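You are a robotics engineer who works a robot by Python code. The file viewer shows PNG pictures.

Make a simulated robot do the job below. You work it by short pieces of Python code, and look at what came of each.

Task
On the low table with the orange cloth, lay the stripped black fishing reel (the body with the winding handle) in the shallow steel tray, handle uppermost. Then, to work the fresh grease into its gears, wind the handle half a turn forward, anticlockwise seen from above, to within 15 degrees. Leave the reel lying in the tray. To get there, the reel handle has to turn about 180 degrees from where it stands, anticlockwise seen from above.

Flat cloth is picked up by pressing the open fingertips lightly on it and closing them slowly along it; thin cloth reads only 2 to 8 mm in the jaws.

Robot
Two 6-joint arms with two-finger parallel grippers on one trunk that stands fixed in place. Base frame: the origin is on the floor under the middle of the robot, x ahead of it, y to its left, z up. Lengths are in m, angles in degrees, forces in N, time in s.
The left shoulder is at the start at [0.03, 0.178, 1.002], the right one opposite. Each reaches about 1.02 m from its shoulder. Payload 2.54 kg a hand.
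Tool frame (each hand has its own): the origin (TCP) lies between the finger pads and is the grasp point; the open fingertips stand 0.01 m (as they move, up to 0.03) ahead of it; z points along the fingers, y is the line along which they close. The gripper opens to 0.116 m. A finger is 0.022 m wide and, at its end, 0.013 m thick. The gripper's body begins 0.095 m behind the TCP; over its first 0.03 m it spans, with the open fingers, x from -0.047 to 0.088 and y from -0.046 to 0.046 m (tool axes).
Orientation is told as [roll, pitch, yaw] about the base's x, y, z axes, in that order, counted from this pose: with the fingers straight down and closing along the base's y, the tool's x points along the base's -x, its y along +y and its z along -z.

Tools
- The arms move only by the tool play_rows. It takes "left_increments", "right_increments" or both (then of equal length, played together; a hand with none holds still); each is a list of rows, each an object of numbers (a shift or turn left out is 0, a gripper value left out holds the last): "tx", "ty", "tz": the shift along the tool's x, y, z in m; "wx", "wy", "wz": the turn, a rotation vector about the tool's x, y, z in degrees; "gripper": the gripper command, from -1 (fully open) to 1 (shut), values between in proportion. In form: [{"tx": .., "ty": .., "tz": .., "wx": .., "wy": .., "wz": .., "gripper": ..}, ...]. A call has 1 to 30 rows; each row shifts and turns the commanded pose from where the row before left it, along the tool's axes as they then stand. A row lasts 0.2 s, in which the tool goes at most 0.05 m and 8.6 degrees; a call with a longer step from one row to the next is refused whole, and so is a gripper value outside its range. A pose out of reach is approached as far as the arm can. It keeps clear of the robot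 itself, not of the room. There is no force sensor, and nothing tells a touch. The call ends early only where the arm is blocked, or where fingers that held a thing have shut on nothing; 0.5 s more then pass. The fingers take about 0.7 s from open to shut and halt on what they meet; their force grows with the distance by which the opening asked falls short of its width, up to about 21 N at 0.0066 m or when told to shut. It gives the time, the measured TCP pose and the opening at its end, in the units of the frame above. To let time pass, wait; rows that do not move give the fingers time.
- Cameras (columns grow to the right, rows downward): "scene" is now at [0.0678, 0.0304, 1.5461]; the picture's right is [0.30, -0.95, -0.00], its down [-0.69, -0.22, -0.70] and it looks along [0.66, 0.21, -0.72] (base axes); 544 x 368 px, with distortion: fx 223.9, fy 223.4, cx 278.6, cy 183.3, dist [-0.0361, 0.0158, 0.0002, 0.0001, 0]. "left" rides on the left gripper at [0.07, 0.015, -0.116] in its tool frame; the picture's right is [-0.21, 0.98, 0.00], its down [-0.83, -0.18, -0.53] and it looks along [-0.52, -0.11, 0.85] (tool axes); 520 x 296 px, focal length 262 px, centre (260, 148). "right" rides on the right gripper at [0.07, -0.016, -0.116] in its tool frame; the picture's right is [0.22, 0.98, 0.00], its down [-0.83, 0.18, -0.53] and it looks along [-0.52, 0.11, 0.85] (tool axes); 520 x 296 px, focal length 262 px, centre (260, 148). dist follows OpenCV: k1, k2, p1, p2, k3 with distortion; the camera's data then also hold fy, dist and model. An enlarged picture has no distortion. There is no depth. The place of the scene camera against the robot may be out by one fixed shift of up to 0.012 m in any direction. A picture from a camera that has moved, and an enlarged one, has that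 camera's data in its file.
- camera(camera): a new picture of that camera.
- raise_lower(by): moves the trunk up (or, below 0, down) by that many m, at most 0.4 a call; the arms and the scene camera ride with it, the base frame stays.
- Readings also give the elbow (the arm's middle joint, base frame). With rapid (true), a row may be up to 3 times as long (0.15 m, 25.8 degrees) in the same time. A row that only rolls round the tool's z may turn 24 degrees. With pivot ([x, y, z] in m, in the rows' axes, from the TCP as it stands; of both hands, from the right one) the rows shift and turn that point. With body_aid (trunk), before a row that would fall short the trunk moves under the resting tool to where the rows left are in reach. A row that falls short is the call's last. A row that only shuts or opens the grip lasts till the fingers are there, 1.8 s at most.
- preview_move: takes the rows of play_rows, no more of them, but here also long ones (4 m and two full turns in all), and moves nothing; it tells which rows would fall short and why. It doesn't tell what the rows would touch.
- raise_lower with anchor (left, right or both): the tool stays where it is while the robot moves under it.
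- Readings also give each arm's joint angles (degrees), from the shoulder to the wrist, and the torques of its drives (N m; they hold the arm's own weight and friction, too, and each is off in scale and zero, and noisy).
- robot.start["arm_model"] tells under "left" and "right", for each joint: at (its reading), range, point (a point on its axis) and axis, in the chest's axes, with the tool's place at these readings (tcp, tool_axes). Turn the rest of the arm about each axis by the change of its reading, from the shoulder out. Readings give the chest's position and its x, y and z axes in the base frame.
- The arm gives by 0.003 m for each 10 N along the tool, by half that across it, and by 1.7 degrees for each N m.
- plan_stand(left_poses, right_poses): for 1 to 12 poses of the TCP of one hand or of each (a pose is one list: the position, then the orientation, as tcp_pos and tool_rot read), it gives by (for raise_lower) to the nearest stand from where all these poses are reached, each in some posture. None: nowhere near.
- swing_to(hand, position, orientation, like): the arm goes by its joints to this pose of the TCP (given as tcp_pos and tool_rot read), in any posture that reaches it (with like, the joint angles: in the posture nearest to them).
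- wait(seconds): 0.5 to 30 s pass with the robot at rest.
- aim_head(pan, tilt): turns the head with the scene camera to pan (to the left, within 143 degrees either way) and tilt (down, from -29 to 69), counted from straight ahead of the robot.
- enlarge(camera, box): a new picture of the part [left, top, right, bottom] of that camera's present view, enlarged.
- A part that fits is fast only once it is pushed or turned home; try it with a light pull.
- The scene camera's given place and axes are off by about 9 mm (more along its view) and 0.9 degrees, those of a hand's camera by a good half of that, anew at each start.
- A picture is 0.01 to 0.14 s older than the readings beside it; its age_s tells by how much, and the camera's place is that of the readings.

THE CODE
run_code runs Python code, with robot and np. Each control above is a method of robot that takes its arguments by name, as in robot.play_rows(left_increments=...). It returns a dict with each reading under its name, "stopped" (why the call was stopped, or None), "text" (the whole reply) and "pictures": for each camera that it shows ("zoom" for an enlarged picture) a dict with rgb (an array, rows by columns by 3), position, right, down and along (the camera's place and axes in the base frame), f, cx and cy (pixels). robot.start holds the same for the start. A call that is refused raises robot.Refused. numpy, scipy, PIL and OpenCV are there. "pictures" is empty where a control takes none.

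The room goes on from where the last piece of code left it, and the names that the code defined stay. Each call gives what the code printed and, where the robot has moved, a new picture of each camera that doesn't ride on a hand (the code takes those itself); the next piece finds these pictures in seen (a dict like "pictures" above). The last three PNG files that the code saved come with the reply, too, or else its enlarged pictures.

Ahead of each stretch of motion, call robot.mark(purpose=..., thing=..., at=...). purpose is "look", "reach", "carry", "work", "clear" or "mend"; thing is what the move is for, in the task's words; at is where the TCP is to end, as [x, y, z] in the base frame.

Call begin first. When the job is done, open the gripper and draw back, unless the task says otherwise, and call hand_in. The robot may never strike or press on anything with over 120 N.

Request:
begin()

```text
The code runs in /workdir/runs/start0.
time: 0.0
left_tcp_pos: [0.4975, 0.3035, 0.8992]
left_tool_rot: [0.0, 0.2, 0.0]
left_gripper_width: 0.1159
left_joint angles: [14.9, 18.9, 0.0, 125.5, 0.0, 89.9, -14.9]
left_joint torques: [0.75, -11.73, -0.71, -8.26, -0.06, 0.0, 0.0]
left_elbow: [0.1379, 0.2064, 1.3381]
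right_tcp_pos: [0.5724, -0.1317, 0.968]
right_tool_rot: [0.1, 0.2, 0.0]
right_gripper_width: 0.116
right_joint angles: [-4.7, 22.4, 0.0, 110.3, 0.0, 89.9, 4.7]
right_joint torques: [-2.85, -20.46, 1.73, -15.07, -0.29, -0.27, 0.2]
right_elbow: [0.1632, -0.1658, 1.3329]
trunk travel left (down, up): [-0.05, 0.49]
chest position: [0.002, 0.0012, 1.0006]
chest axes: [[1.0, 0.0004, -0.0029], [-0.0004, 1.0, -0.0005], [0.0029, 0.0005, 1.0]]
head pan, tilt: [17.6, 45.8]
at 0 s; pictures: scene
```

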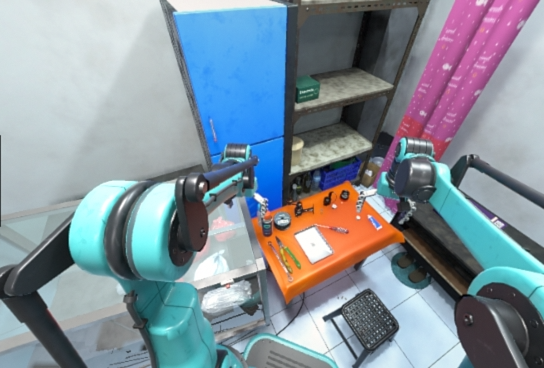

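```python
from PIL import Image
import json
def save(p,name,scale=1):
    im=Image.fromarray(p['rgb'])
    if scale!=1: im=im.resize((int(im.width*scale),int(im.height*scale)),Image.LANCZOS)
    im.save(name)
def info(p): return {k:v for k,v in p.items() if k!='rgb'}
print(robot.start.keys())
print(robot.start['arm_model'])
z=robot.enlarge(camera='scene',box=[240,165,420,305])
print(z['text'])
Z0=z['pictures']['zoom'];print(info(Z0),Z0['rgb'].shape)
save(Z0,'z0.png',2)
L0=robot.camera(camera='left')['pictures']['left'];R0=robot.camera(camera='right')['pictures']['right']
save(L0,'l0.png',2);save(R0,'r0.png',2)
print(info(L0),info(R0))
```

```text
dict_keys(['stopped', 'text', 'time', 'left_tcp_pos', 'left_tool_rot', 'left_gripper_width', 'left_joint angles', 'left_joint torques', 'left_elbow', 'right_tcp_pos', 'right_tool_rot', 'right_gripper_width', 'right_joint angles', 'right_joint torques', 'right_elbow', 'trunk travel left (down, up)', 'chest position', 'chest axes', 'head pan, tilt', 'pictures', 'arm_model'])
{'left': {'at': [14.88, 18.91, 0.0, 125.52, 0.02, 89.89, -14.85], 'range': [[-129.0, 129.0], [-52.0, 84.0], [0.0, 0.0], [28.0, 167.0], [-164.0, 164.0], [-115.0, 115.0], [-172.0, 172.0]], 'point': [[0.0276, 0.1777, -0.1623], [0.0271, 0.1777, 0.0015], [0.0601, 0.1864, 0.1019], [0.1369, 0.2069, 0.3363], [0.3942, 0.2752, 0.1475], [0.4909, 0.3009, 0.1478], [0.4912, 0.3009, 0.0828]], 'axis': [[-0.0029, -0.0005, 1.0], [0.0, 0.0, 0.0], [0.0, 0.0, 0.0], [0.0, 0.0, 0.0], [-0.9665, -0.2567, -0.0029], [-0.2567, 0.9665, -0.0007], [-0.0048, -0.0005, 1.0]], 'slides': [False, False, False, False, False, False, False], 'tcp': [0.492, 0.301, -0.0972], 'tool_axes': [[-1.0, -0.0004, -0.0048], [-0.0004, 1.0, 0.0005], [0.0048, 0.0005, -1.0]]}, 'right': {'at': [-4.75, 22.37, 0.0, 110.28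, -0.01, 89.89, 4.72], 'range': [[-129.0, 129.0], [-52.0, 84.0], [0.0, 0.0], [28.0, 167.0], [-164.0, 164.0], [-115.0, 115.0], [-172.0, 172.0]], 'point': [[0.0276, -0.1785, -0.1624], [0.0271, -0.1786, 0.0013], [0.0671, -0.1753, 0.0995], [0.1603, -0.1676, 0.3287], [0.4657, -0.1422, 0.2164], [0.5654, -0.134, 0.2167], [0.5657, -0.1339, 0.1517]], 'axis': [[0.0029, 0.0005, -1.0], [0.0, 0.0, 0.0], [0.0, 0.0, 0.0], [0.0, 0.0, 0.0], [0.9966, 0.0827, 0.0029], [-0.0827, 0.9966, 0.0], [0.0048, 0.0004, -1.0]], 'slides': [False, False, False, False, False, False, False], 'tcp': [0.5665, -0.1339, -0.0283], 'tool_axes': [[-1.0, -0.0004, -0.0048], [-0.0004, 1.0, 0.0004], [0.0048, 0.0004, -1.0]]}}
2.60 times; it has an f, cx and cy of its own
{'position': array([0.0678, 0.0304, 1.5461]), 'right': array([ 3.023e-01, -9.532e-01, -4.000e-04]), 'down': array([-0.6851, -0.217 , -0.6954]), 'along': array([ 0.6628,  0.2105, -0.7186]), 'f': 582.4, 'cx': 135.5, 'cy': 48.2, 'age_s': 0.124} (371, 544, 3)
{'position': array([0.4274, 0.3167, 1.0164]), 'right': array([ 2.147e-01,  9.767e-01, -3.000e-04]), 'down': array([ 0.8264, -0.1816,  0.533 ]), 'along': array([ 0.5205, -0.1147, -0.8461]), 'f': 261.6, 'cx': 260.0, 'cy': 148.0, 'age_s': 0.132} {'position': array([ 0.5011, -0.1487,  1.0844]), 'right': array([-2.153e-01,  9.765e-01,  4.000e-04]), 'down': array([0.8254, 0.1818, 0.5345]), 'along': array([ 0.522 ,  0.1155, -0.8451]), 'f': 261.6, 'cx': 260.0, 'cy': 148.0, 'age_s': 0.118}
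at 0 s; pictures: z0.png, l0.png, r0.png
```

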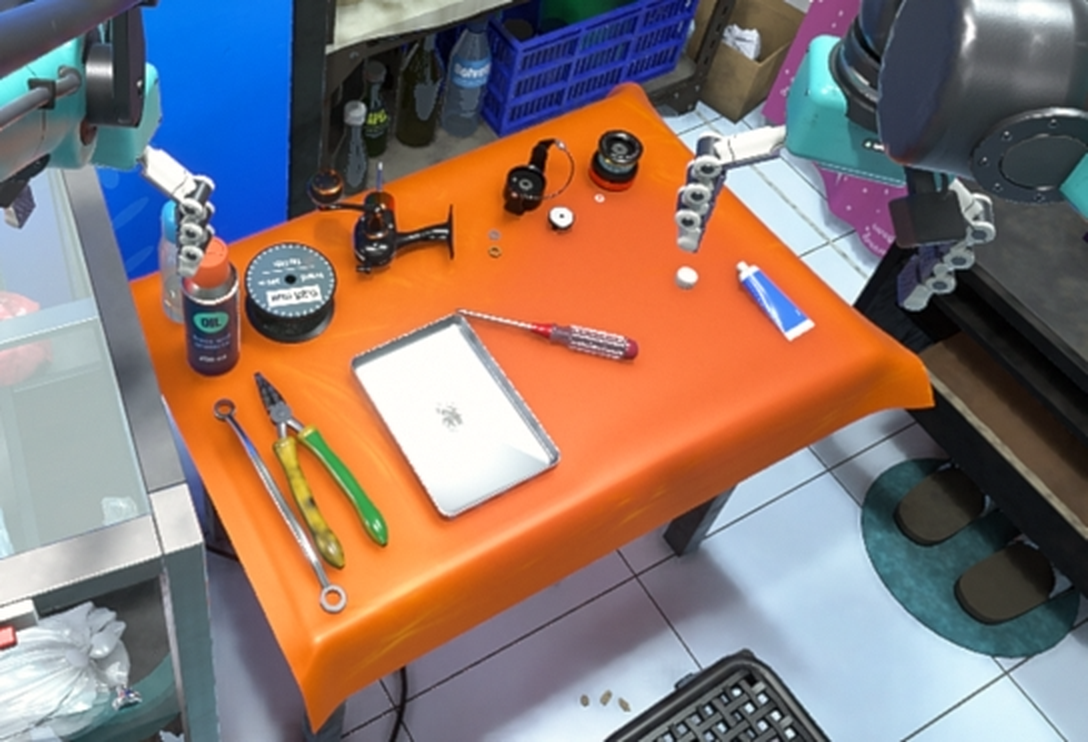

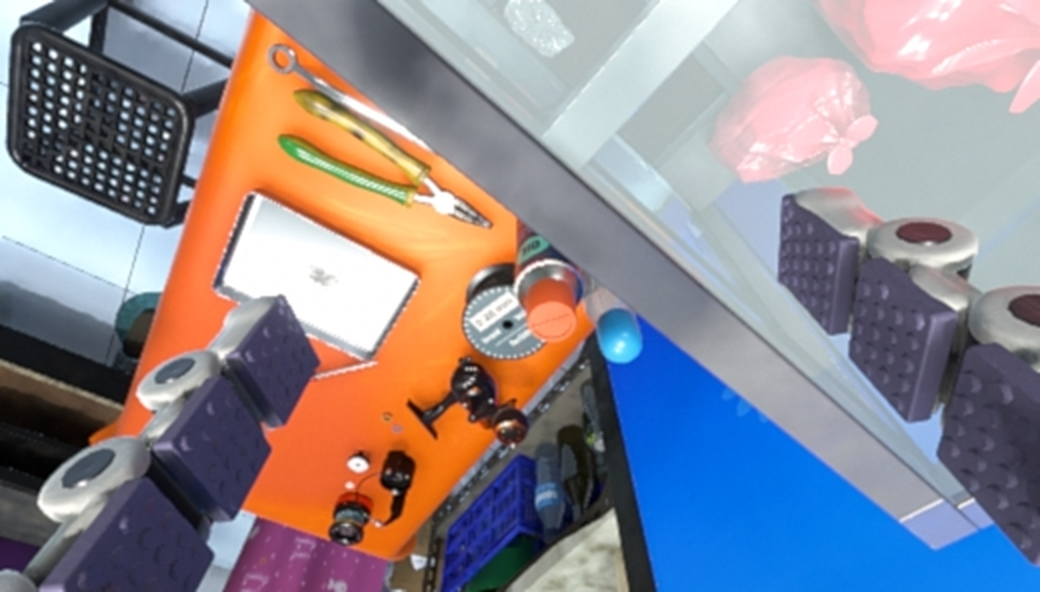

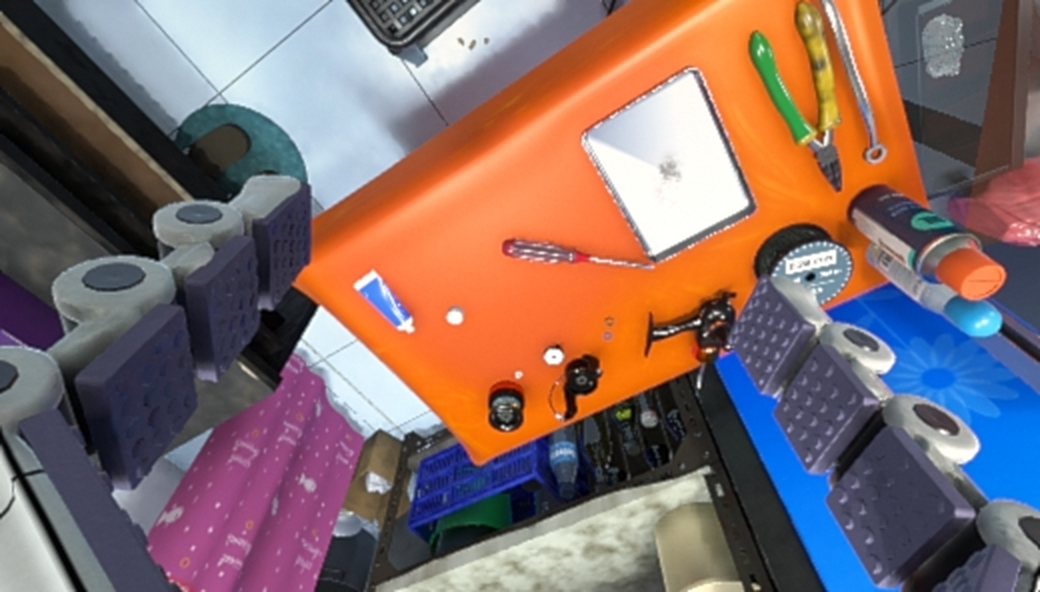

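```python
def zoom(cam,box):
    return robot.enlarge(camera=cam,box=box)['pictures']['zoom']
Zs=zoom('scene',[282,190,324,222]);print(info(Zs),Zs['rgb'].shape)
Zl=zoom('left',[195,172,275,232]);print(info(Zl),Zl['rgb'].shape)
Zr=zoom('right',[310,137,390,202]);print(info(Zr),Zr['rgb'].shape)
save(Zs,'a.png',2);save(Zl,'b.png',2);save(Zr,'c.png',2)
```

```text
{'position': array([0.0678, 0.0304, 1.5461]), 'right': array([ 3.023e-01, -9.532e-01, -4.000e-04]), 'down': array([-0.6851, -0.217 , -0.6954]), 'along': array([ 0.6628,  0.2105, -0.7186]), 'f': 2589.8, 'cx': -11.1, 'cy': -78.2, 'age_s': 0.124} (371, 544, 3)
{'position': array([0.4274, 0.3167, 1.0164]), 'right': array([ 2.147e-01,  9.767e-01, -3.000e-04]), 'down': array([ 0.8264, -0.1816,  0.533 ]), 'along': array([ 0.5205, -0.1147, -0.8461]), 'f': 1290.5, 'cx': 383.3, 'cy': -118.4, 'age_s': 0.132} (296, 520, 3)
{'position': array([ 0.5011, -0.1487,  1.0844]), 'right': array([-2.153e-01,  9.765e-01,  4.000e-04]), 'down': array([0.8254, 0.1818, 0.5345]), 'along': array([ 0.522 ,  0.1155, -0.8451]), 'f': 1191.2, 'cx': -149.8, 'cy': 50.1, 'age_s': 0.118} (296, 520, 3)
at 0 s; pictures: a.png, b.png, c.png
```

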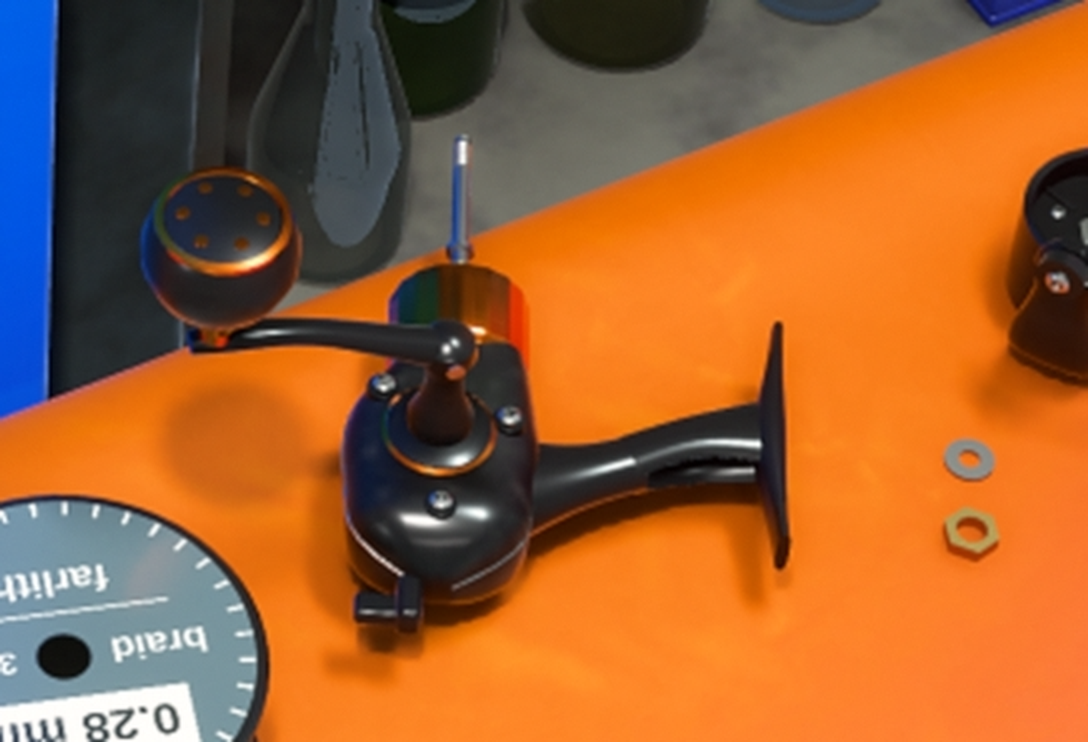

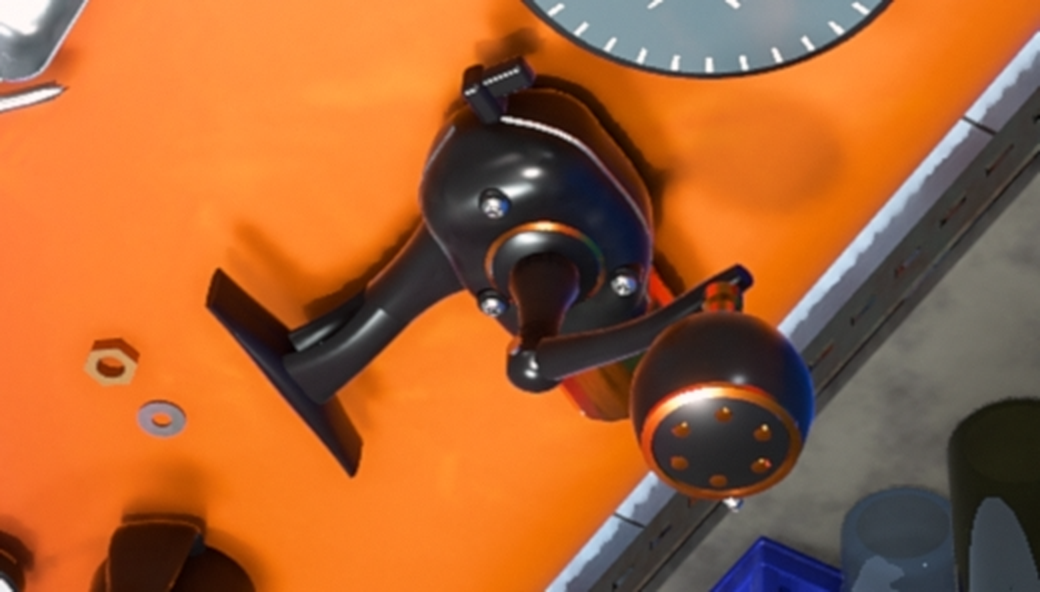

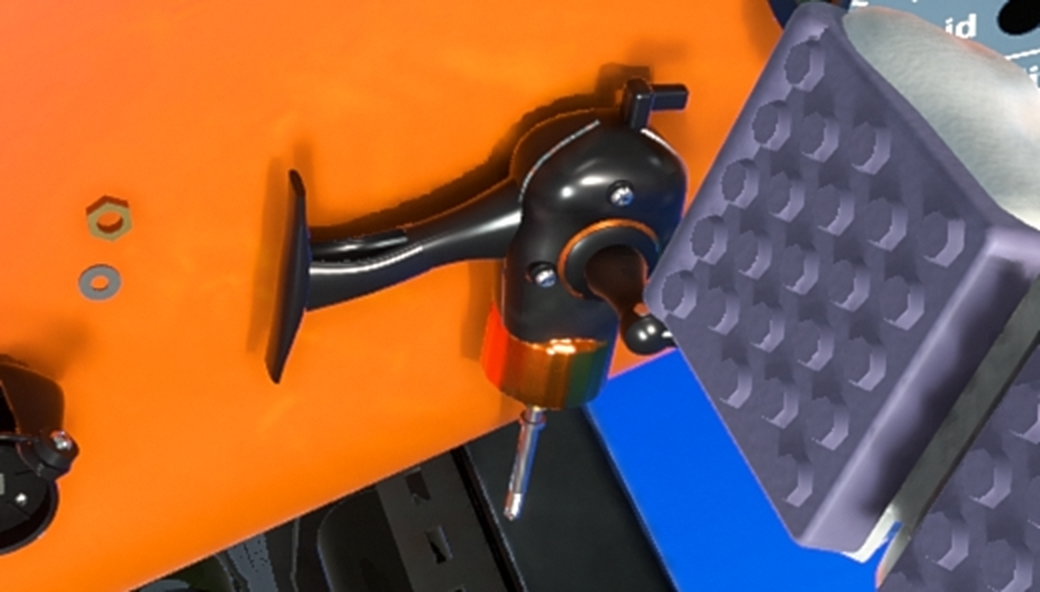

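```python
def ray(p,u,v,s=1):
    u=(u+0.5)/s-0.5 if s!=1 else u; v=(v+0.5)/s-0.5 if s!=1 else v
    d=np.array(p['along'])+np.array(p['right'])*(u-p['cx'])/p['f']+np.array(p['down'])*(v-p['cy'])/p.get('fy',p['f'])
    return np.array(p['position']),d/np.linalg.norm(d)
def tri(rs):
    A=np.zeros((3,3));b=np.zeros(3)
    for o,d in rs:
        M=np.eye(3)-np.outer(d,d);A+=M;b+=M@o
    x=np.linalg.solve(A,b)
    return x,[round(float(np.linalg.norm(np.cross(x-o,d))),4) for o,d in rs]
def onz(r,z):
    o,d=r;return o+d*(z-o[2])/d[2]
def proj(p,x,s=1):
    v=np.array(x)-p['position'];z=v@p['along']
    return np.array([(p['cx']+p['f']*(v@p['right'])/z+.5)*s-.5,(p['cy']+p['f']*(v@p['down'])/z+.5)*s-.5])
np.set_printoptions(precision=4,suppress=True)
F={'screw_rear':[(441,502),(493,205),(621,195)],'screw_stem':[(510,419),(491,303),(543,275)],'screw_out':[(382,384),(623,284),None],
'hub':[(453,345),(531,368),(645,335)],'knob':[(222,216),(721,447),None],'nut':[(971,530),(111,364),(108,220)],'washer':[(969,459),(161,418),(99,282)],
'shaft':[(462,138),(732,503),(512,515)],'footfar':[(779,323),(355,475),(277,381)],'footnear':[(787,540),(207,302),(302,190)]}
for k,v in F.items():
    rs=[ray(p,*q,2) for p,q in zip([Zs,Zl,Zr],v) if q]
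    print(k,*tri(rs), tri(rs[1:]) if len(rs)==3 else '')
Ts=zoom('scene',[288,217,340,269]);Tl=zoom('left',[95,85,225,195]);Tr=zoom('right',[275,25,395,140])
save(Ts,'a.png',2);save(Tl,'b.png',2);save(Tr,'c.png',2)
```

```text
screw_rear [0.8018 0.1611 0.5664] [0.012, 0.0091, 0.0061] (array([0.8023, 0.168 , 0.5668]), [0.0044, 0.0044])
screw_stem [0.8315 0.152  0.5655] [0.0124, 0.0095, 0.0063] (array([0.8322, 0.159 , 0.5659]), [0.0047, 0.0047])
screw_out [0.8695 0.1791 0.5241] [0.006, 0.006] 
hub [0.8233 0.1663 0.5979] [0.0126, 0.0096, 0.0062] (array([0.8242, 0.1736, 0.598 ]), [0.0045, 0.0045])
knob [0.8319 0.2142 0.6202] [0.0065, 0.0065] 
nut [0.8585 0.0413 0.5343] [0.0126, 0.009, 0.0069] (array([0.8584, 0.0482, 0.5371]), [0.0045, 0.0045])
washer [0.8813 0.046  0.5325] [0.0131, 0.0094, 0.007] (array([0.8813, 0.0531, 0.5352]), [0.0046, 0.0046])
shaft [0.9263 0.1876 0.5506] [0.0137, 0.0105, 0.0063] (array([0.9279, 0.1954, 0.5499]), [0.0048, 0.0048])
footfar [0.8897 0.0985 0.5549] [0.0137, 0.0103, 0.0071] (array([0.8902, 0.106 , 0.5562]), [0.0051, 0.0051])
footnear [0.825  0.0823 0.5554] [0.0125, 0.0092, 0.0069] (array([0.8251, 0.0892, 0.5572]), [0.0047, 0.0047])
at 0 s; pictures: a.png, b.png, c.png
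```

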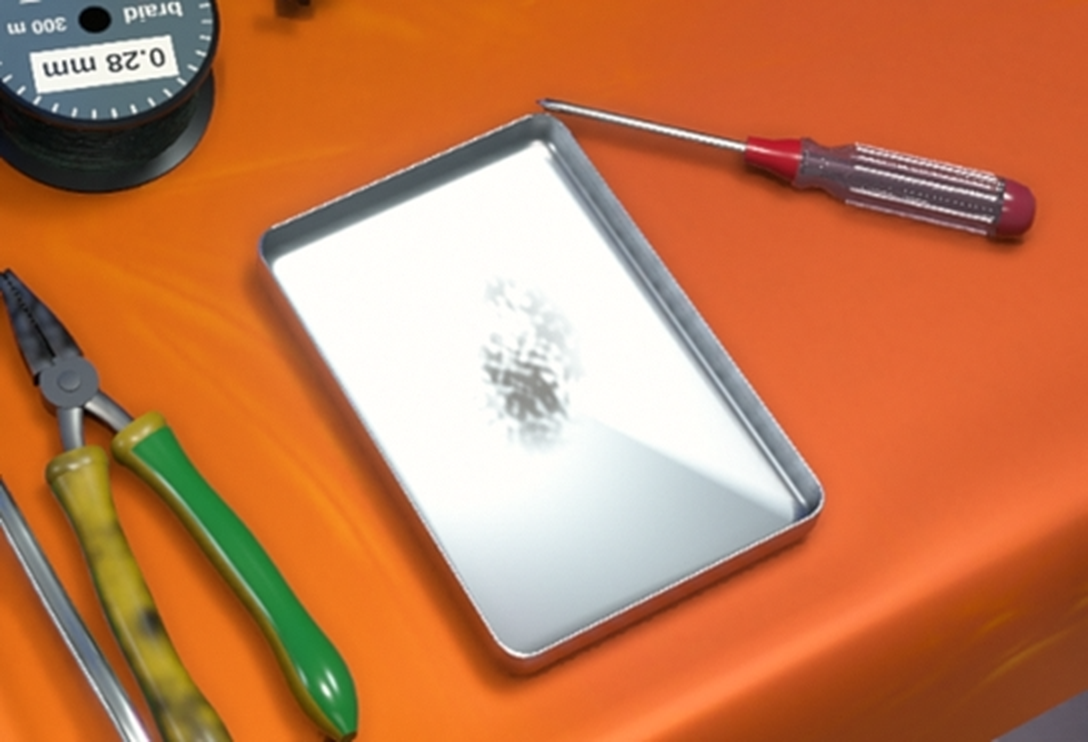

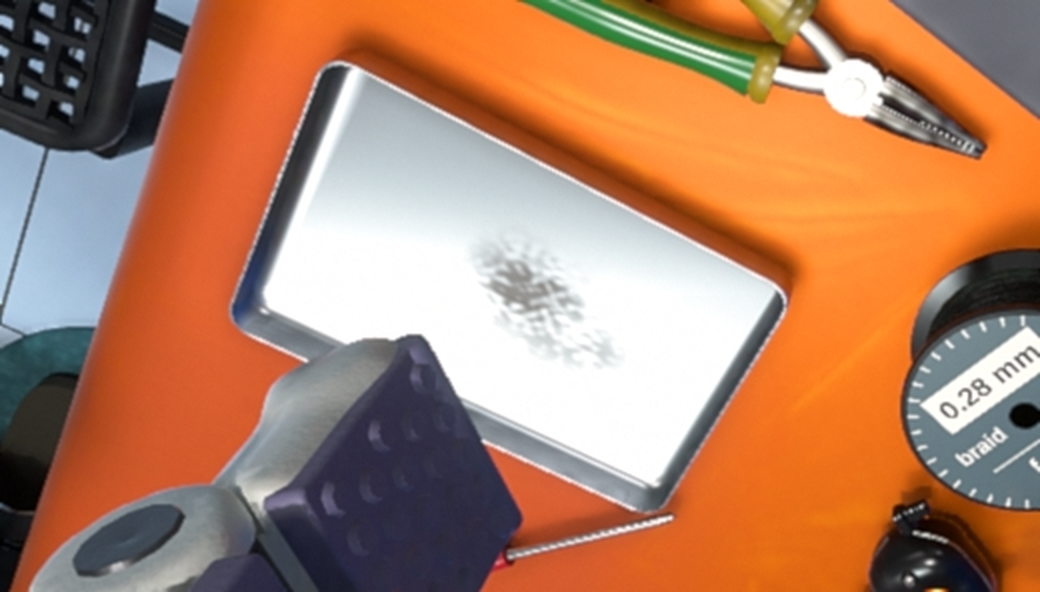

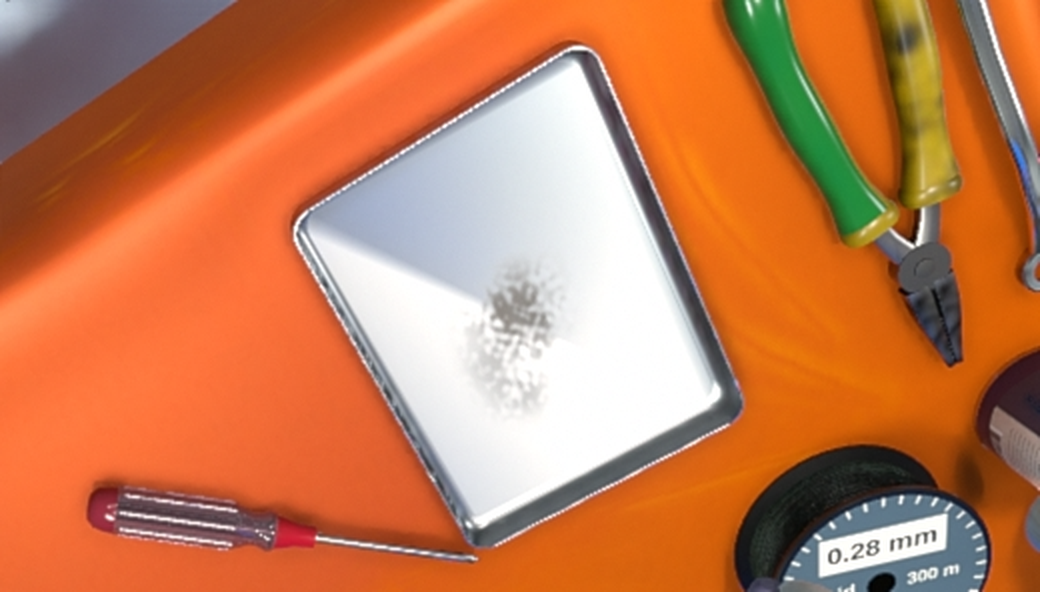

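```python
from scipy.spatial.transform import Rotation as Rot
from scipy.optimize import least_squares
OBS=[]
def add(cam,p,name,u,v,s=2,sig=1.5): OBS.append((cam,info(p),name,u,v,s,sig))
for k,v in F.items():
    for cam,p,q in zip(['scene','left','right'],[Zs,Zl,Zr],v):
        if q: add(cam,p,k,*q,sig=2 if k.startswith('screw') or k in('nut','washer','knob') else 5)
G={'pivot':[(68,381),(855,87),(925,265)],'sdtip':[(538,103),(675,517),(479,559)],'spoolhole':[(94,18),(1025,415),(881,585)],'pltip':[(5,272),(984,152),(956,364)],
'tFL':[(262,238),(787,297),(741,416)],'tFR':[(548,114),(655,511),(478,547)],'tNR':[(823,502),(232,319),(295,222)],'tNL':[(515,659),(333,63),(585,44)]}
for k,v in G.items():
    for cam,p,q in zip(['scene','left','right'],[Ts,Tl,Tr],v):
        add(cam,p,k,*q,sig=4 if k[0]=='t' or k=='pltip' else 2)
CAM=['scene','left','right']
ERR={c:np.zeros(6) for c in CAM}
def corr(cam,p,e=None):
    e=ERR[cam] if e is None else e
    R=np.array([p['right'],p['down'],p['along']]).T
    R2=R@Rot.from_rotvec(e[3:]).as_matrix()
    q=dict(p);q['position']=np.array(p['position'])+R@e[:3];q['right'],q['down'],q['along']=R2.T
    return q
def BA(verbose=True):
    names=sorted({o[2] for o in OBS if sum(1 for b in OBS if b[2]==o[2])>1})
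    X0=[tri([ray(corr(o[0],o[1]),o[3],o[4],o[5]) for o in OBS if o[2]==n])[0] for n in names]
    sg={'scene':[.008,.008,.01]+[np.radians(.6)]*3,'left':[.003]*3+[np.radians(.33)]*3,'right':[.003]*3+[np.radians(.33)]*3}
    ob=[o for o in OBS if o[2] in names]
    def res(x):
        r=[x[6*i:6*i+6]/sg[c] for i,c in enumerate(CAM)]
        for cam,p,n,u,v,s,sig in ob:
            i=CAM.index(cam);j=names.index(n)
            r.append((proj(corr(cam,p,x[6*i:6*i+6]),x[18+3*j:21+3*j],s)-[u,v])/sig)
        return np.concatenate(r)
    so=least_squares(res,np.concatenate([ERR[c] for c in CAM]+X0),loss='soft_l1',x_scale=0.01)
    for i,c in enumerate(CAM): ERR[c]=so.x[6*i:6*i+6]
    P={n:so.x[18+3*j:21+3*j] for j,n in enumerate(names)}
    sd=np.sqrt(np.diag(np.linalg.inv(so.jac.T@so.jac)))
    if verbose:
        print('rms',np.sqrt(np.mean(so.fun[18:]**2)))
        for c in CAM: print(c,ERR[c][:3],np.degrees(ERR[c][3:]))
        for j,n in enumerate(names): print(n,P[n],sd[18+3*j:21+3*j])
    return P
P=BA()
```

```text
rms 0.24906901058859418
scene [-0.0049 -0.0014 -0.0026] [ 0.1902 -0.8159 -0.949 ]
left [-0.0011 -0.0011  0.0041] [ 0.2133 -0.1004  0.1114]
right [ 0.0005  0.0014 -0.0024] [-0.1704  0.2618  0.1785]
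footfar [0.8863 0.1074 0.5597] [0.0074 0.004  0.0088]
footnear [0.8218 0.0911 0.5606] [0.0065 0.0038 0.0084]
hub [0.8203 0.1747 0.602 ] [0.0063 0.0038 0.0078]
knob [0.7936 0.2247 0.6594] [0.0059 0.0037 0.007 ]
nut [0.8549 0.0505 0.5402] [0.0069 0.004  0.0088]
pivot [0.5949 0.205  0.5472] [0.0044 0.0036 0.0078]
pltip [0.6309 0.242  0.5433] [0.0049 0.0039 0.0084]
screw_out [0.8281 0.192  0.5712] [0.0066 0.0039 0.0083]
screw_rear [0.7985 0.1693 0.5713] [0.0061 0.0037 0.008 ]
screw_stem [0.8282 0.1604 0.5702] [0.0064 0.0038 0.0081]
sdtip [0.7623 0.0746 0.5478] [0.0058 0.0038 0.0083]
shaft [0.923  0.1963 0.5547] [0.0081 0.0042 0.0092]
spoolhole [0.721  0.2373 0.5818] [0.0054 0.0038 0.0078]
tFL [0.6685 0.1565 0.5537] [0.005  0.0037 0.0081]
tFR [0.7544 0.07   0.5528] [0.0059 0.0038 0.0085]
tNL [0.5452 0.0344 0.5529] [0.0041 0.0036 0.0076]
tNR [ 0.6308 -0.0519  0.5548] [0.0047 0.004  0.0081]
washer [0.8775 0.0553 0.5383] [0.0072 0.004  0.0089]
at 0 s; pictures: none, as the robot has not moved
```

```python
def cr(cam,p,u,v,s=2): return ray(corr(cam,p),u,v,s)
o,d1=cr('left',L0,248,0);_,d2=cr('left',L0,935,549);n=np.cross(d1,d2)
for q in [(188,487),(175,440),(97,180)]:
    o2,d=cr('scene',Z0,*q);print('cabinet edge',o2+d*((o-o2)@n)/(d@n))
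print('oil top',tri([cr('left',L0,551,318),cr('right',R0,978,275),cr('scene',Z0,208,252)]))
print('blue top',tri([cr('left',L0,622,343),cr('right',R0,985,320)]))
# reel outline on its mid plane
zm=0.555
U=np.array([np.cos(np.radians(14.2)),np.sin(np.radians(14.2)),0]);V=np.array([-U[1],U[0],0])
for nme,q in dict(stem1a=(540,447),stem1b=(535,528),stem2a=(600,440),stem2b=(600,500),stem3a=(650,424),stem3b=(650,487),stem4a=(700,411),stem4b=(700,483),stem5a=(755,404),stem5b=(755,482),belly=(342,470),rear=(450,590),lever=(410,625),lever2=(357,612),colL=(390,320),colR=(528,320),footout=(788,450)).items():
    x=onz(cr('scene',Zs,*q),zm);print(nme,x,np.array([(x-P['hub'])@U,(x-P['hub'])@V]))
R0m=np.diag([-1.,1,-1])
def Rtool(rpy): return Rot.from_euler('xyz',rpy,degrees=True).as_matrix()@R0m
def rpy(R): return Rot.from_matrix(R@R0m.T).as_euler('xyz',degrees=True)
for t in [0,8,12,15,18,22]:
    R=Rtool([t,0,-66]);g=np.array([0.838,0.127,0.555])-0.02*R[:,2]
    print(t,R[:,2],robot.plan_stand(left_poses=[list(g)+[t,0,-66]])['text'])
S0=robot.camera(camera='scene')['pictures']['scene'];save(S0,'a.png',2.5)
save(zoom('scene',[205,135,305,225]),'b.png',2);save(zoom('scene',[345,130,455,230]),'c.png',2)
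```

```text
cabinet edge [0.3818 0.2004 0.8169]
cabinet edge [0.4109 0.2216 0.8157]
cabinet edge [0.5977 0.3651 0.8258]
oil top (array([0.6404, 0.2902, 0.7008]), [0.0005, 0.0043, 0.0038])
blue top (array([0.682 , 0.3382, 0.6901]), [0.0008, 0.0008])
stem1a [0.8343 0.1534 0.555 ] [ 0.0084 -0.0241]
stem1b [0.8105 0.1484 0.555 ] [-0.0159 -0.023 ]
stem2a [0.841  0.1402 0.555 ] [ 0.0117 -0.0385]
stem2b [0.8235 0.1358 0.555 ] [-0.0064 -0.0384]
stem3a [0.8496 0.13   0.555 ] [ 0.0175 -0.0505]
stem3b [0.8312 0.1255 0.555 ] [-0.0015 -0.0504]
stem4a [0.8574 0.1195 0.555 ] [ 0.0225 -0.0626]
stem4b [0.8362 0.1144 0.555 ] [ 0.0007 -0.0623]
stem5a [0.8638 0.1073 0.555 ] [ 0.0257 -0.076 ]
stem5b [0.8407 0.1021 0.555 ] [ 0.002  -0.0754]
belly [0.8122 0.1965 0.555 ] [-0.0025  0.0232]
rear [0.7865 0.1628 0.555 ] [-0.0356 -0.0033]
lever [0.7738 0.169  0.555 ] [-0.0464  0.0059]
lever2 [0.7734 0.1817 0.555 ] [-0.0437  0.0183]
colL [0.8604 0.1981 0.555 ] [0.0446 0.0129]
colR [0.8713 0.166  0.555 ] [ 0.0474 -0.0209]
footout [0.8527 0.0967 0.555 ] [ 0.0123 -0.0836]
0 [ 0.  0. -1.] by: None
8 [ 0.1271  0.0566 -0.9903] by: None
12 [ 0.1899  0.0846 -0.9781] by: None
15 [ 0.2364  0.1053 -0.9659] by: None
18 [ 0.2823  0.1257 -0.9511] by: None
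22 [ 0.3422  0.1524 -0.9272] by: None
at 0 s; pictures: scene, a.png, b.png, c.png
```

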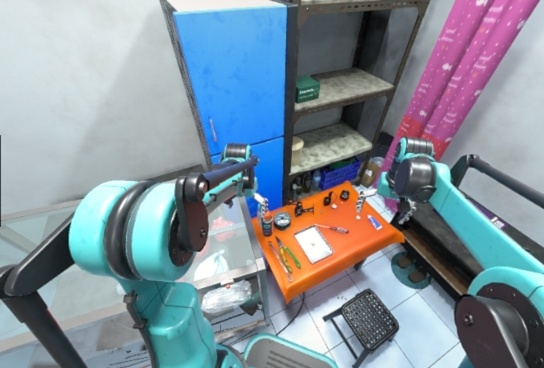

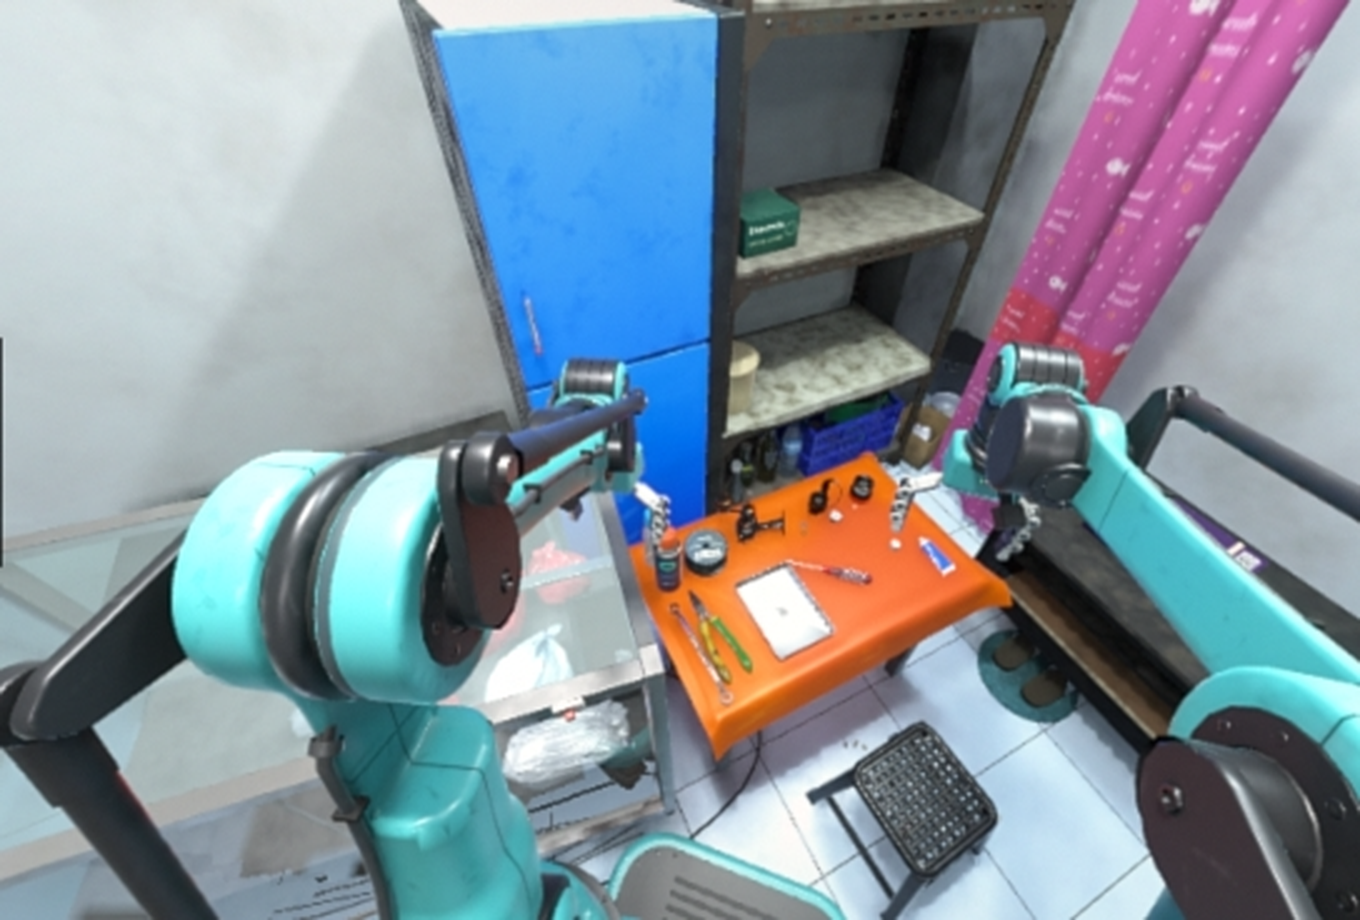

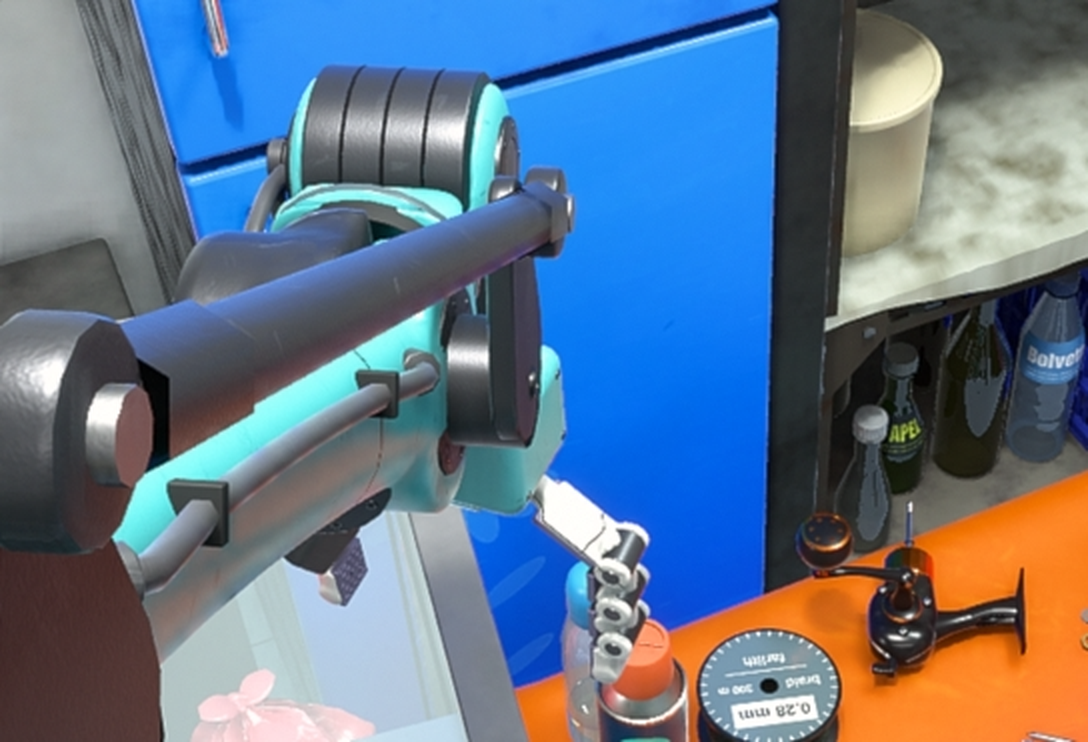

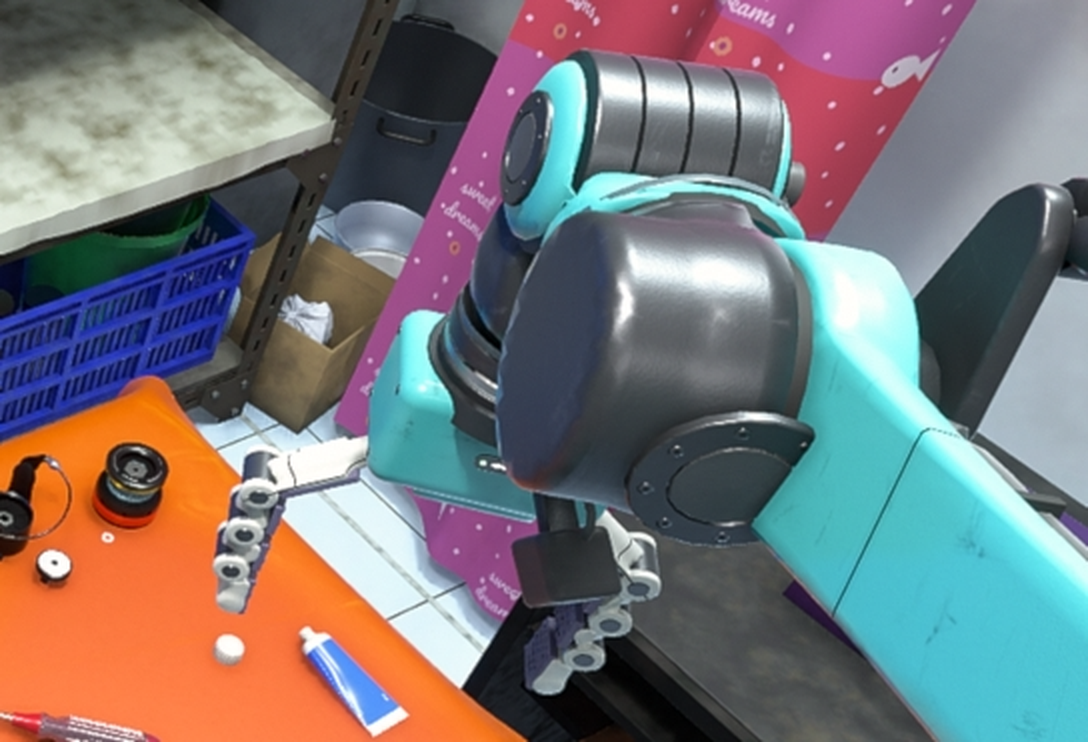

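```python
G0=np.array([0.838,0.127,0.555])
for hand in ['left','right']:
  for yaw in [-66,-76,-90]:
    out=[]
    for t in [20,25,30,35,40,45,50,60]:
        R=Rtool([t,0,yaw]);g=G0-0.02*R[:,2]
        r=robot.plan_stand(**{hand+'_poses':[list(g)+[t,0,yaw]]})
        out.append((t,r.get('by')))
    print(hand,yaw,out)
for x in [0.6,0.65,0.7,0.72,0.74,0.76,0.78,0.8]:
    print(x,[robot.plan_stand(left_poses=[[x,0.178,z,0,0,0]]).get('by') for z in [0.5,0.53,0.56,0.6,0.65,0.7,0.75]])
```

```text
left -66 [(20, None), (25, None), (30, None), (35, None), (40, None), (45, None), (50, None), (60, None)]
left -76 [(20, None), (25, None), (30, None), (35, None), (40, None), (45, None), (50, None), (60, None)]
left -90 [(20, None), (25, None), (30, None), (35, None), (40, None), (45, None), (50, None), (60, None)]
right -66 [(20, None), (25, None), (30, None), (35, None), (40, None), (45, None), (50, None), (60, None)]
right -76 [(20, None), (25, None), (30, None), (35, None), (40, None), (45, None), (50, None), (60, None)]
right -90 [(20, None), (25, None), (30, None), (35, None), (40, None), (45, None), (50, None), (60, None)]
0.6 [0.0, 0.0, 0.0, 0.0, 0.0, 0.0, 0.0]
0.65 [None, 0.0, 0.0, 0.0, 0.0, 0.0, 0.0]
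0.7 [None, None, 0.0, 0.0, 0.0, 0.0, 0.0]
0.72 [None, None, None, 0.0, 0.0, 0.0, 0.0]
0.74 [None, None, None, 0.0, 0.0, 0.0, 0.0]
0.76 [None, None, None, None, 0.0, 0.0, 0.0]
0.78 [None, None, None, None, None, None, None]
0.8 [None, None, None, None, None, None, None]
at 0 s; pictures: scene
```

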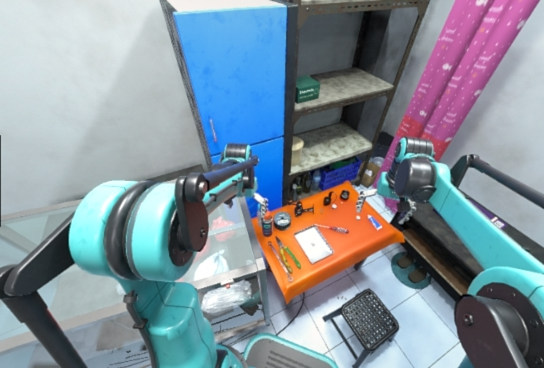

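```python
from scipy.spatial.transform import Slerp
ST=robot.start
def pose(hand,st=None):
    st=st or ST
    return np.array(st[hand+'_tcp_pos']),Rtool(st[hand+'_tool_rot'])
def gcmd(w): return float(np.clip(1-2*w/0.116,-1,1))
def rows_from(p,R,poses,grips=None):
    rows=[]
    for i,(p2,R2) in enumerate(poses):
        t=R.T@(p2-p);w=np.degrees(Rot.from_matrix(R.T@R2).as_rotvec())
        r=dict(zip(['tx','ty','tz','wx','wy','wz'],map(float,list(t)+list(w))))
        if grips is not None and grips[i] is not None: r['gripper']=float(grips[i])
        rows.append(r);p,R=p2,R2
    return rows
def ease(n):
    s=np.arange(1,n+1)/n
    return 0.4*s+0.6*(0.5-0.5*np.cos(np.pi*s))
def bez(pts,s):
    pts=[np.array(q,float) for q in pts]
    while len(pts)>1: pts=[a*(1-s)+b*s for a,b in zip(pts[:-1],pts[1:])]
    return pts[0]
def path(pts,Ra,Rb,n):
    sl=Slerp([0,1],Rot.from_matrix([Ra,Rb]))
    return [(bez(pts,s),sl(min(s,1)).as_matrix()) for s in ease(n)]
def hv(a): return np.array([np.cos(np.radians(a)),np.sin(np.radians(a)),0])
def Rz(a): return Rot.from_euler('z',a,degrees=True).as_matrix()
def Rgrasp(t,az,saz):
    z=hv(az)*np.sin(np.radians(t))+np.array([0,0,-np.cos(np.radians(t))])
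    y=np.cross(z,hv(saz));y/=np.linalg.norm(y)
    return np.array([np.cross(y,z),y,z]).T
def ik(p,R,zs=0.952,ys=0.179):
    w=p-0.245*R[:,2]-np.array([0.029,ys,zs]);r=np.hypot(w[0],w[1]);h=w[2]+0.003*r-0.001;r-=0.1003
    D=np.hypot(r,h);c=(D*D-.3535**2-.3265**2)/(2*.3535*.3265)
    if c>1: return None
    d=np.arccos(c);q2=np.arctan2(r,h)-np.arctan2(.3265*np.sin(d),.3535+.3265*c)
    return np.degrees([np.arctan2(w[1],w[0]),q2,q2+d,d]).round(1)
print(ik(*pose('left'),zs=1.002),ST['left_joint angles'])
T=np.array([0.835,0.137,0.549]);K=P['knob']-[0,0,0.015]
for t in [18,20,22,24]:
  for az in [-15,-3,10]:
    R=Rgrasp(t,az,128);p=T-0.03*R[:,2]
    print(t,az,ik(p,R),'roll',np.degrees(np.arcsin(R[2,1])).round(1),'knob in tool',R.T@(K-p))
RG=Rgrasp(20,-3,128);pG=T-0.03*RG[:,2]
pl,Rl=pose('left');pr,Rr=pose('right')
p1=pG-0.13*RG[:,2]+[0,0,0.05]
n=14
rl=rows_from(pl,Rl,path([pl,[0.68,0.17,0.91],p1],Rl,RG,n),[None]*5+[gcmd(0.03)]*(n-5))
p1r=np.array([0.60,-0.24,0.968])
rr=rows_from(pr,Rr,path([pr,p1r],Rr,Rtool([0,0,45]),n))
print(p1,robot.preview_move(left_increments=rl,right_increments=rr)['text'])
```

```text
[ 14.9  19.8 125.6 105.8] [14.9, 18.9, 0.0, 125.5, 0.0, 89.9, -14.9]
18 -15 [ -1.6  83.6 123.4  39.8] roll 11.1 knob in tool [ 0.0696  0.0392 -0.0801]
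18 -3 [ -3.   83.2 124.   40.8] roll 13.8 knob in tool [ 0.0749  0.0434 -0.0749]
18 10 [ -4.5  83.7 123.3  39.6] roll 16.0 knob in tool [ 0.0812  0.0468 -0.0686]
20 -15 [ -1.4  82.3 125.8  43.5] roll 12.4 knob in tool [ 0.0668  0.0413 -0.0811]
20 -3 [ -3.   81.8 126.4  44.6] roll 15.4 knob in tool [ 0.0728  0.0458 -0.0753]
20 10 [ -4.7  82.3 125.7  43.4] roll 17.8 knob in tool [ 0.0799  0.0495 -0.0684]
22 -15 [ -1.2  81.1 128.1  46.9] roll 13.7 knob in tool [ 0.0641  0.0433 -0.0819]
22 -3 [ -3.   80.7 128.7  48. ] roll 17.0 knob in tool [ 0.0708  0.0482 -0.0757]
22 10 [ -4.9  81.2 128.   46.7] roll 19.6 knob in tool [ 0.0786  0.0521 -0.068 ]
24 -15 [ -1.1  80.2 130.2  50. ] roll 15.0 knob in tool [ 0.0614  0.0453 -0.0826]
24 -3 [ -3.   79.8 130.8  51.1] roll 18.6 knob in tool [ 0.0689  0.0506 -0.0758]
24 10 [ -5.   80.3 130.1  49.8] roll 21.5 knob in tool [ 0.0774  0.0548 -0.0675]
[0.7804 0.1399 0.7494] every row is in reach
at 0 s; pictures: scene
```

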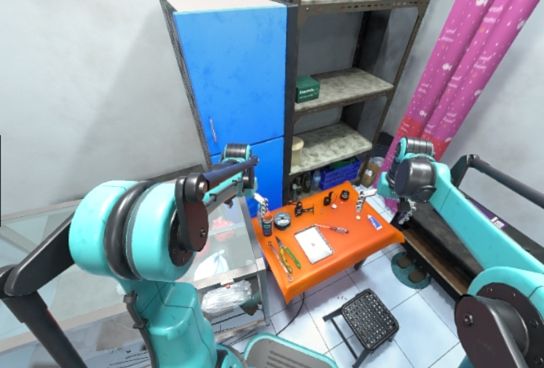

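```python
RG=Rgrasp(20,-15,128);pG=T-0.03*RG[:,2]
p1=pG-0.11*RG[:,2]+[0.005,-0.01,0.05]
rl=rows_from(pl,Rl,path([pl,[0.68,0.17,0.91],p1],Rl,RG,n),[None]*5+[gcmd(0.03)]*(n-5))
robot.mark(purpose='reach',thing='stripped black fishing reel',at=list(map(float,pG)))
ST=robot.play_rows(left_increments=rl,right_increments=rr);print(ST['text'],p1,rpy(RG))
def cam(c): return robot.camera(camera=c)['pictures'][c]
L1=cam('left');R1=cam('right');save(L1,'a.png',2);save(R1,'b.png',2)
```

```text
time: 4.2
left_tcp_pos: [0.7933, 0.1361, 0.7315]
left_tool_rot: [13.0, -15.6, -55.6]
left_gripper_width: 0.0296
left_joint angles: [-1.6, 63.6, 0.0, 126.7, 4.9, 70.2, -53.1]
left_joint torques: [1.18, -20.71, -0.66, -9.03, 0.06, -0.77, -0.01]
left_elbow: [0.3488, 0.1676, 1.1577]
right_tcp_pos: [0.5998, -0.2436, 0.9688]
right_tool_rot: [-0.2, -0.3, 45.0]
right_gripper_width: 0.116
right_joint angles: [6.5, 26.3, 0.0, 108.2, 0.1, 89.5, -51.5]
right_joint torques: [-2.32, -22.75, 1.48, -15.57, -0.23, -0.29, 0.25]
right_elbow: [0.1868, -0.1987, 1.3202]
left joints allow a turn about the tool's z of: [120.0, -220.0]
right joints allow a turn about the tool's z of: [220.0, -120.0]
trunk travel left (down, up): [-0.05, 0.49]
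chest position: [0.0044, 0.0005, 1.0005]
chest axes: [[1.0, 0.0, -0.0037], [0.0, 1.0, 0.0002], [0.0037, -0.0002, 1.0]]
head pan, tilt: [17.6, 45.8] [0.7937 0.1394 0.7306] [ 12.8276 -15.4753 -55.4768]
at 4 s; pictures: scene, a.png, b.png
```

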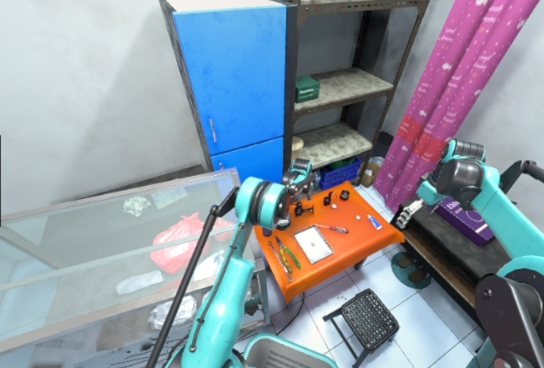

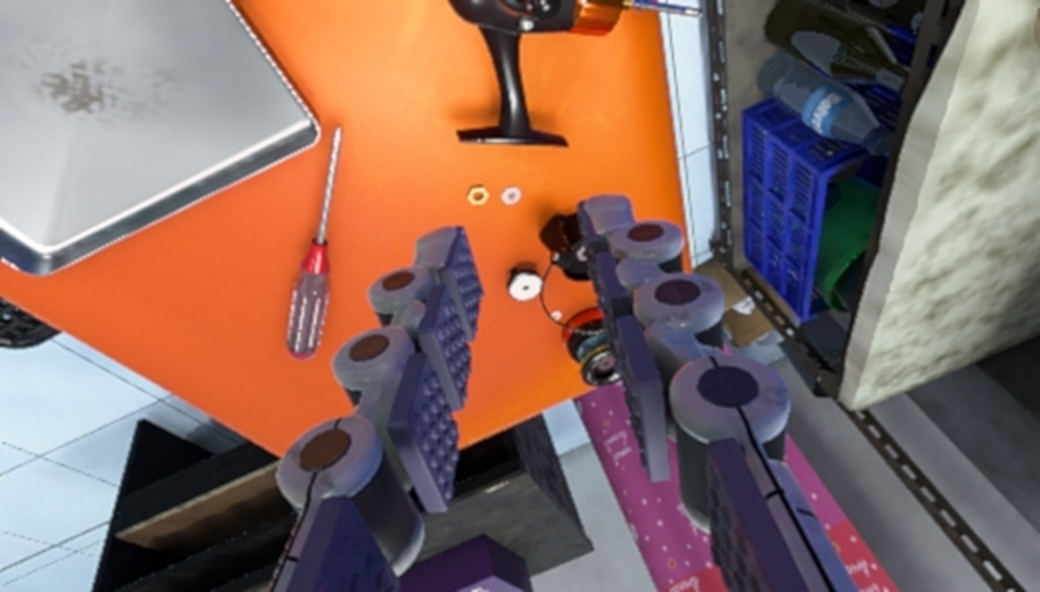

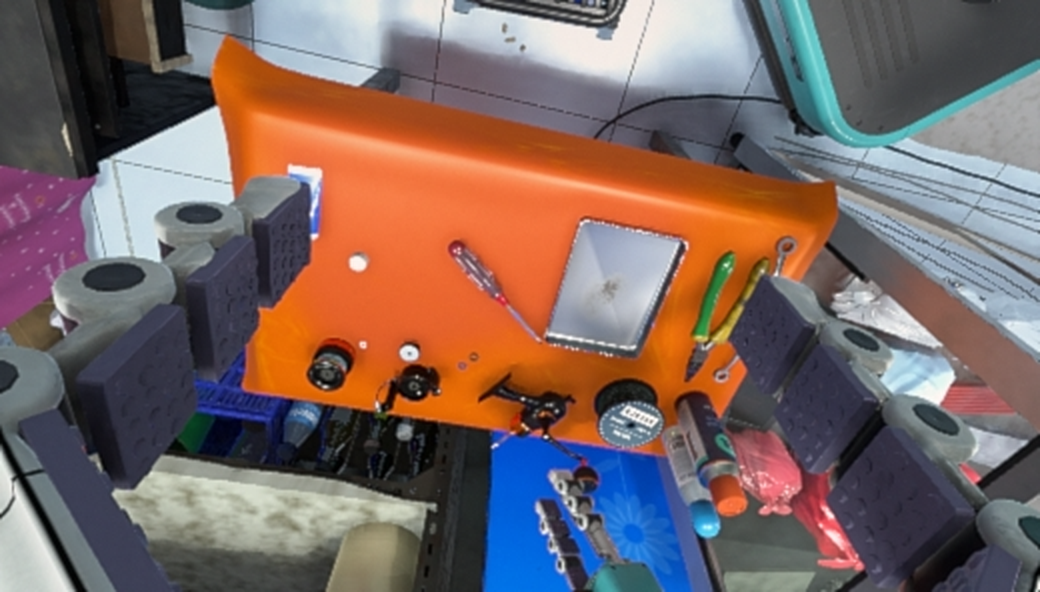

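```python
L1z=zoom('left',[150,0,360,119]);R1z=zoom('right',[215,165,335,255]);S1z=zoom('scene',[275,176,335,226])
save(L1z,'a.png',2);save(R1z,'b.png',2);save(S1z,'c.png',2)
ST1=ST
```

```text
at 4 s; pictures: a.png, b.png, c.png
```

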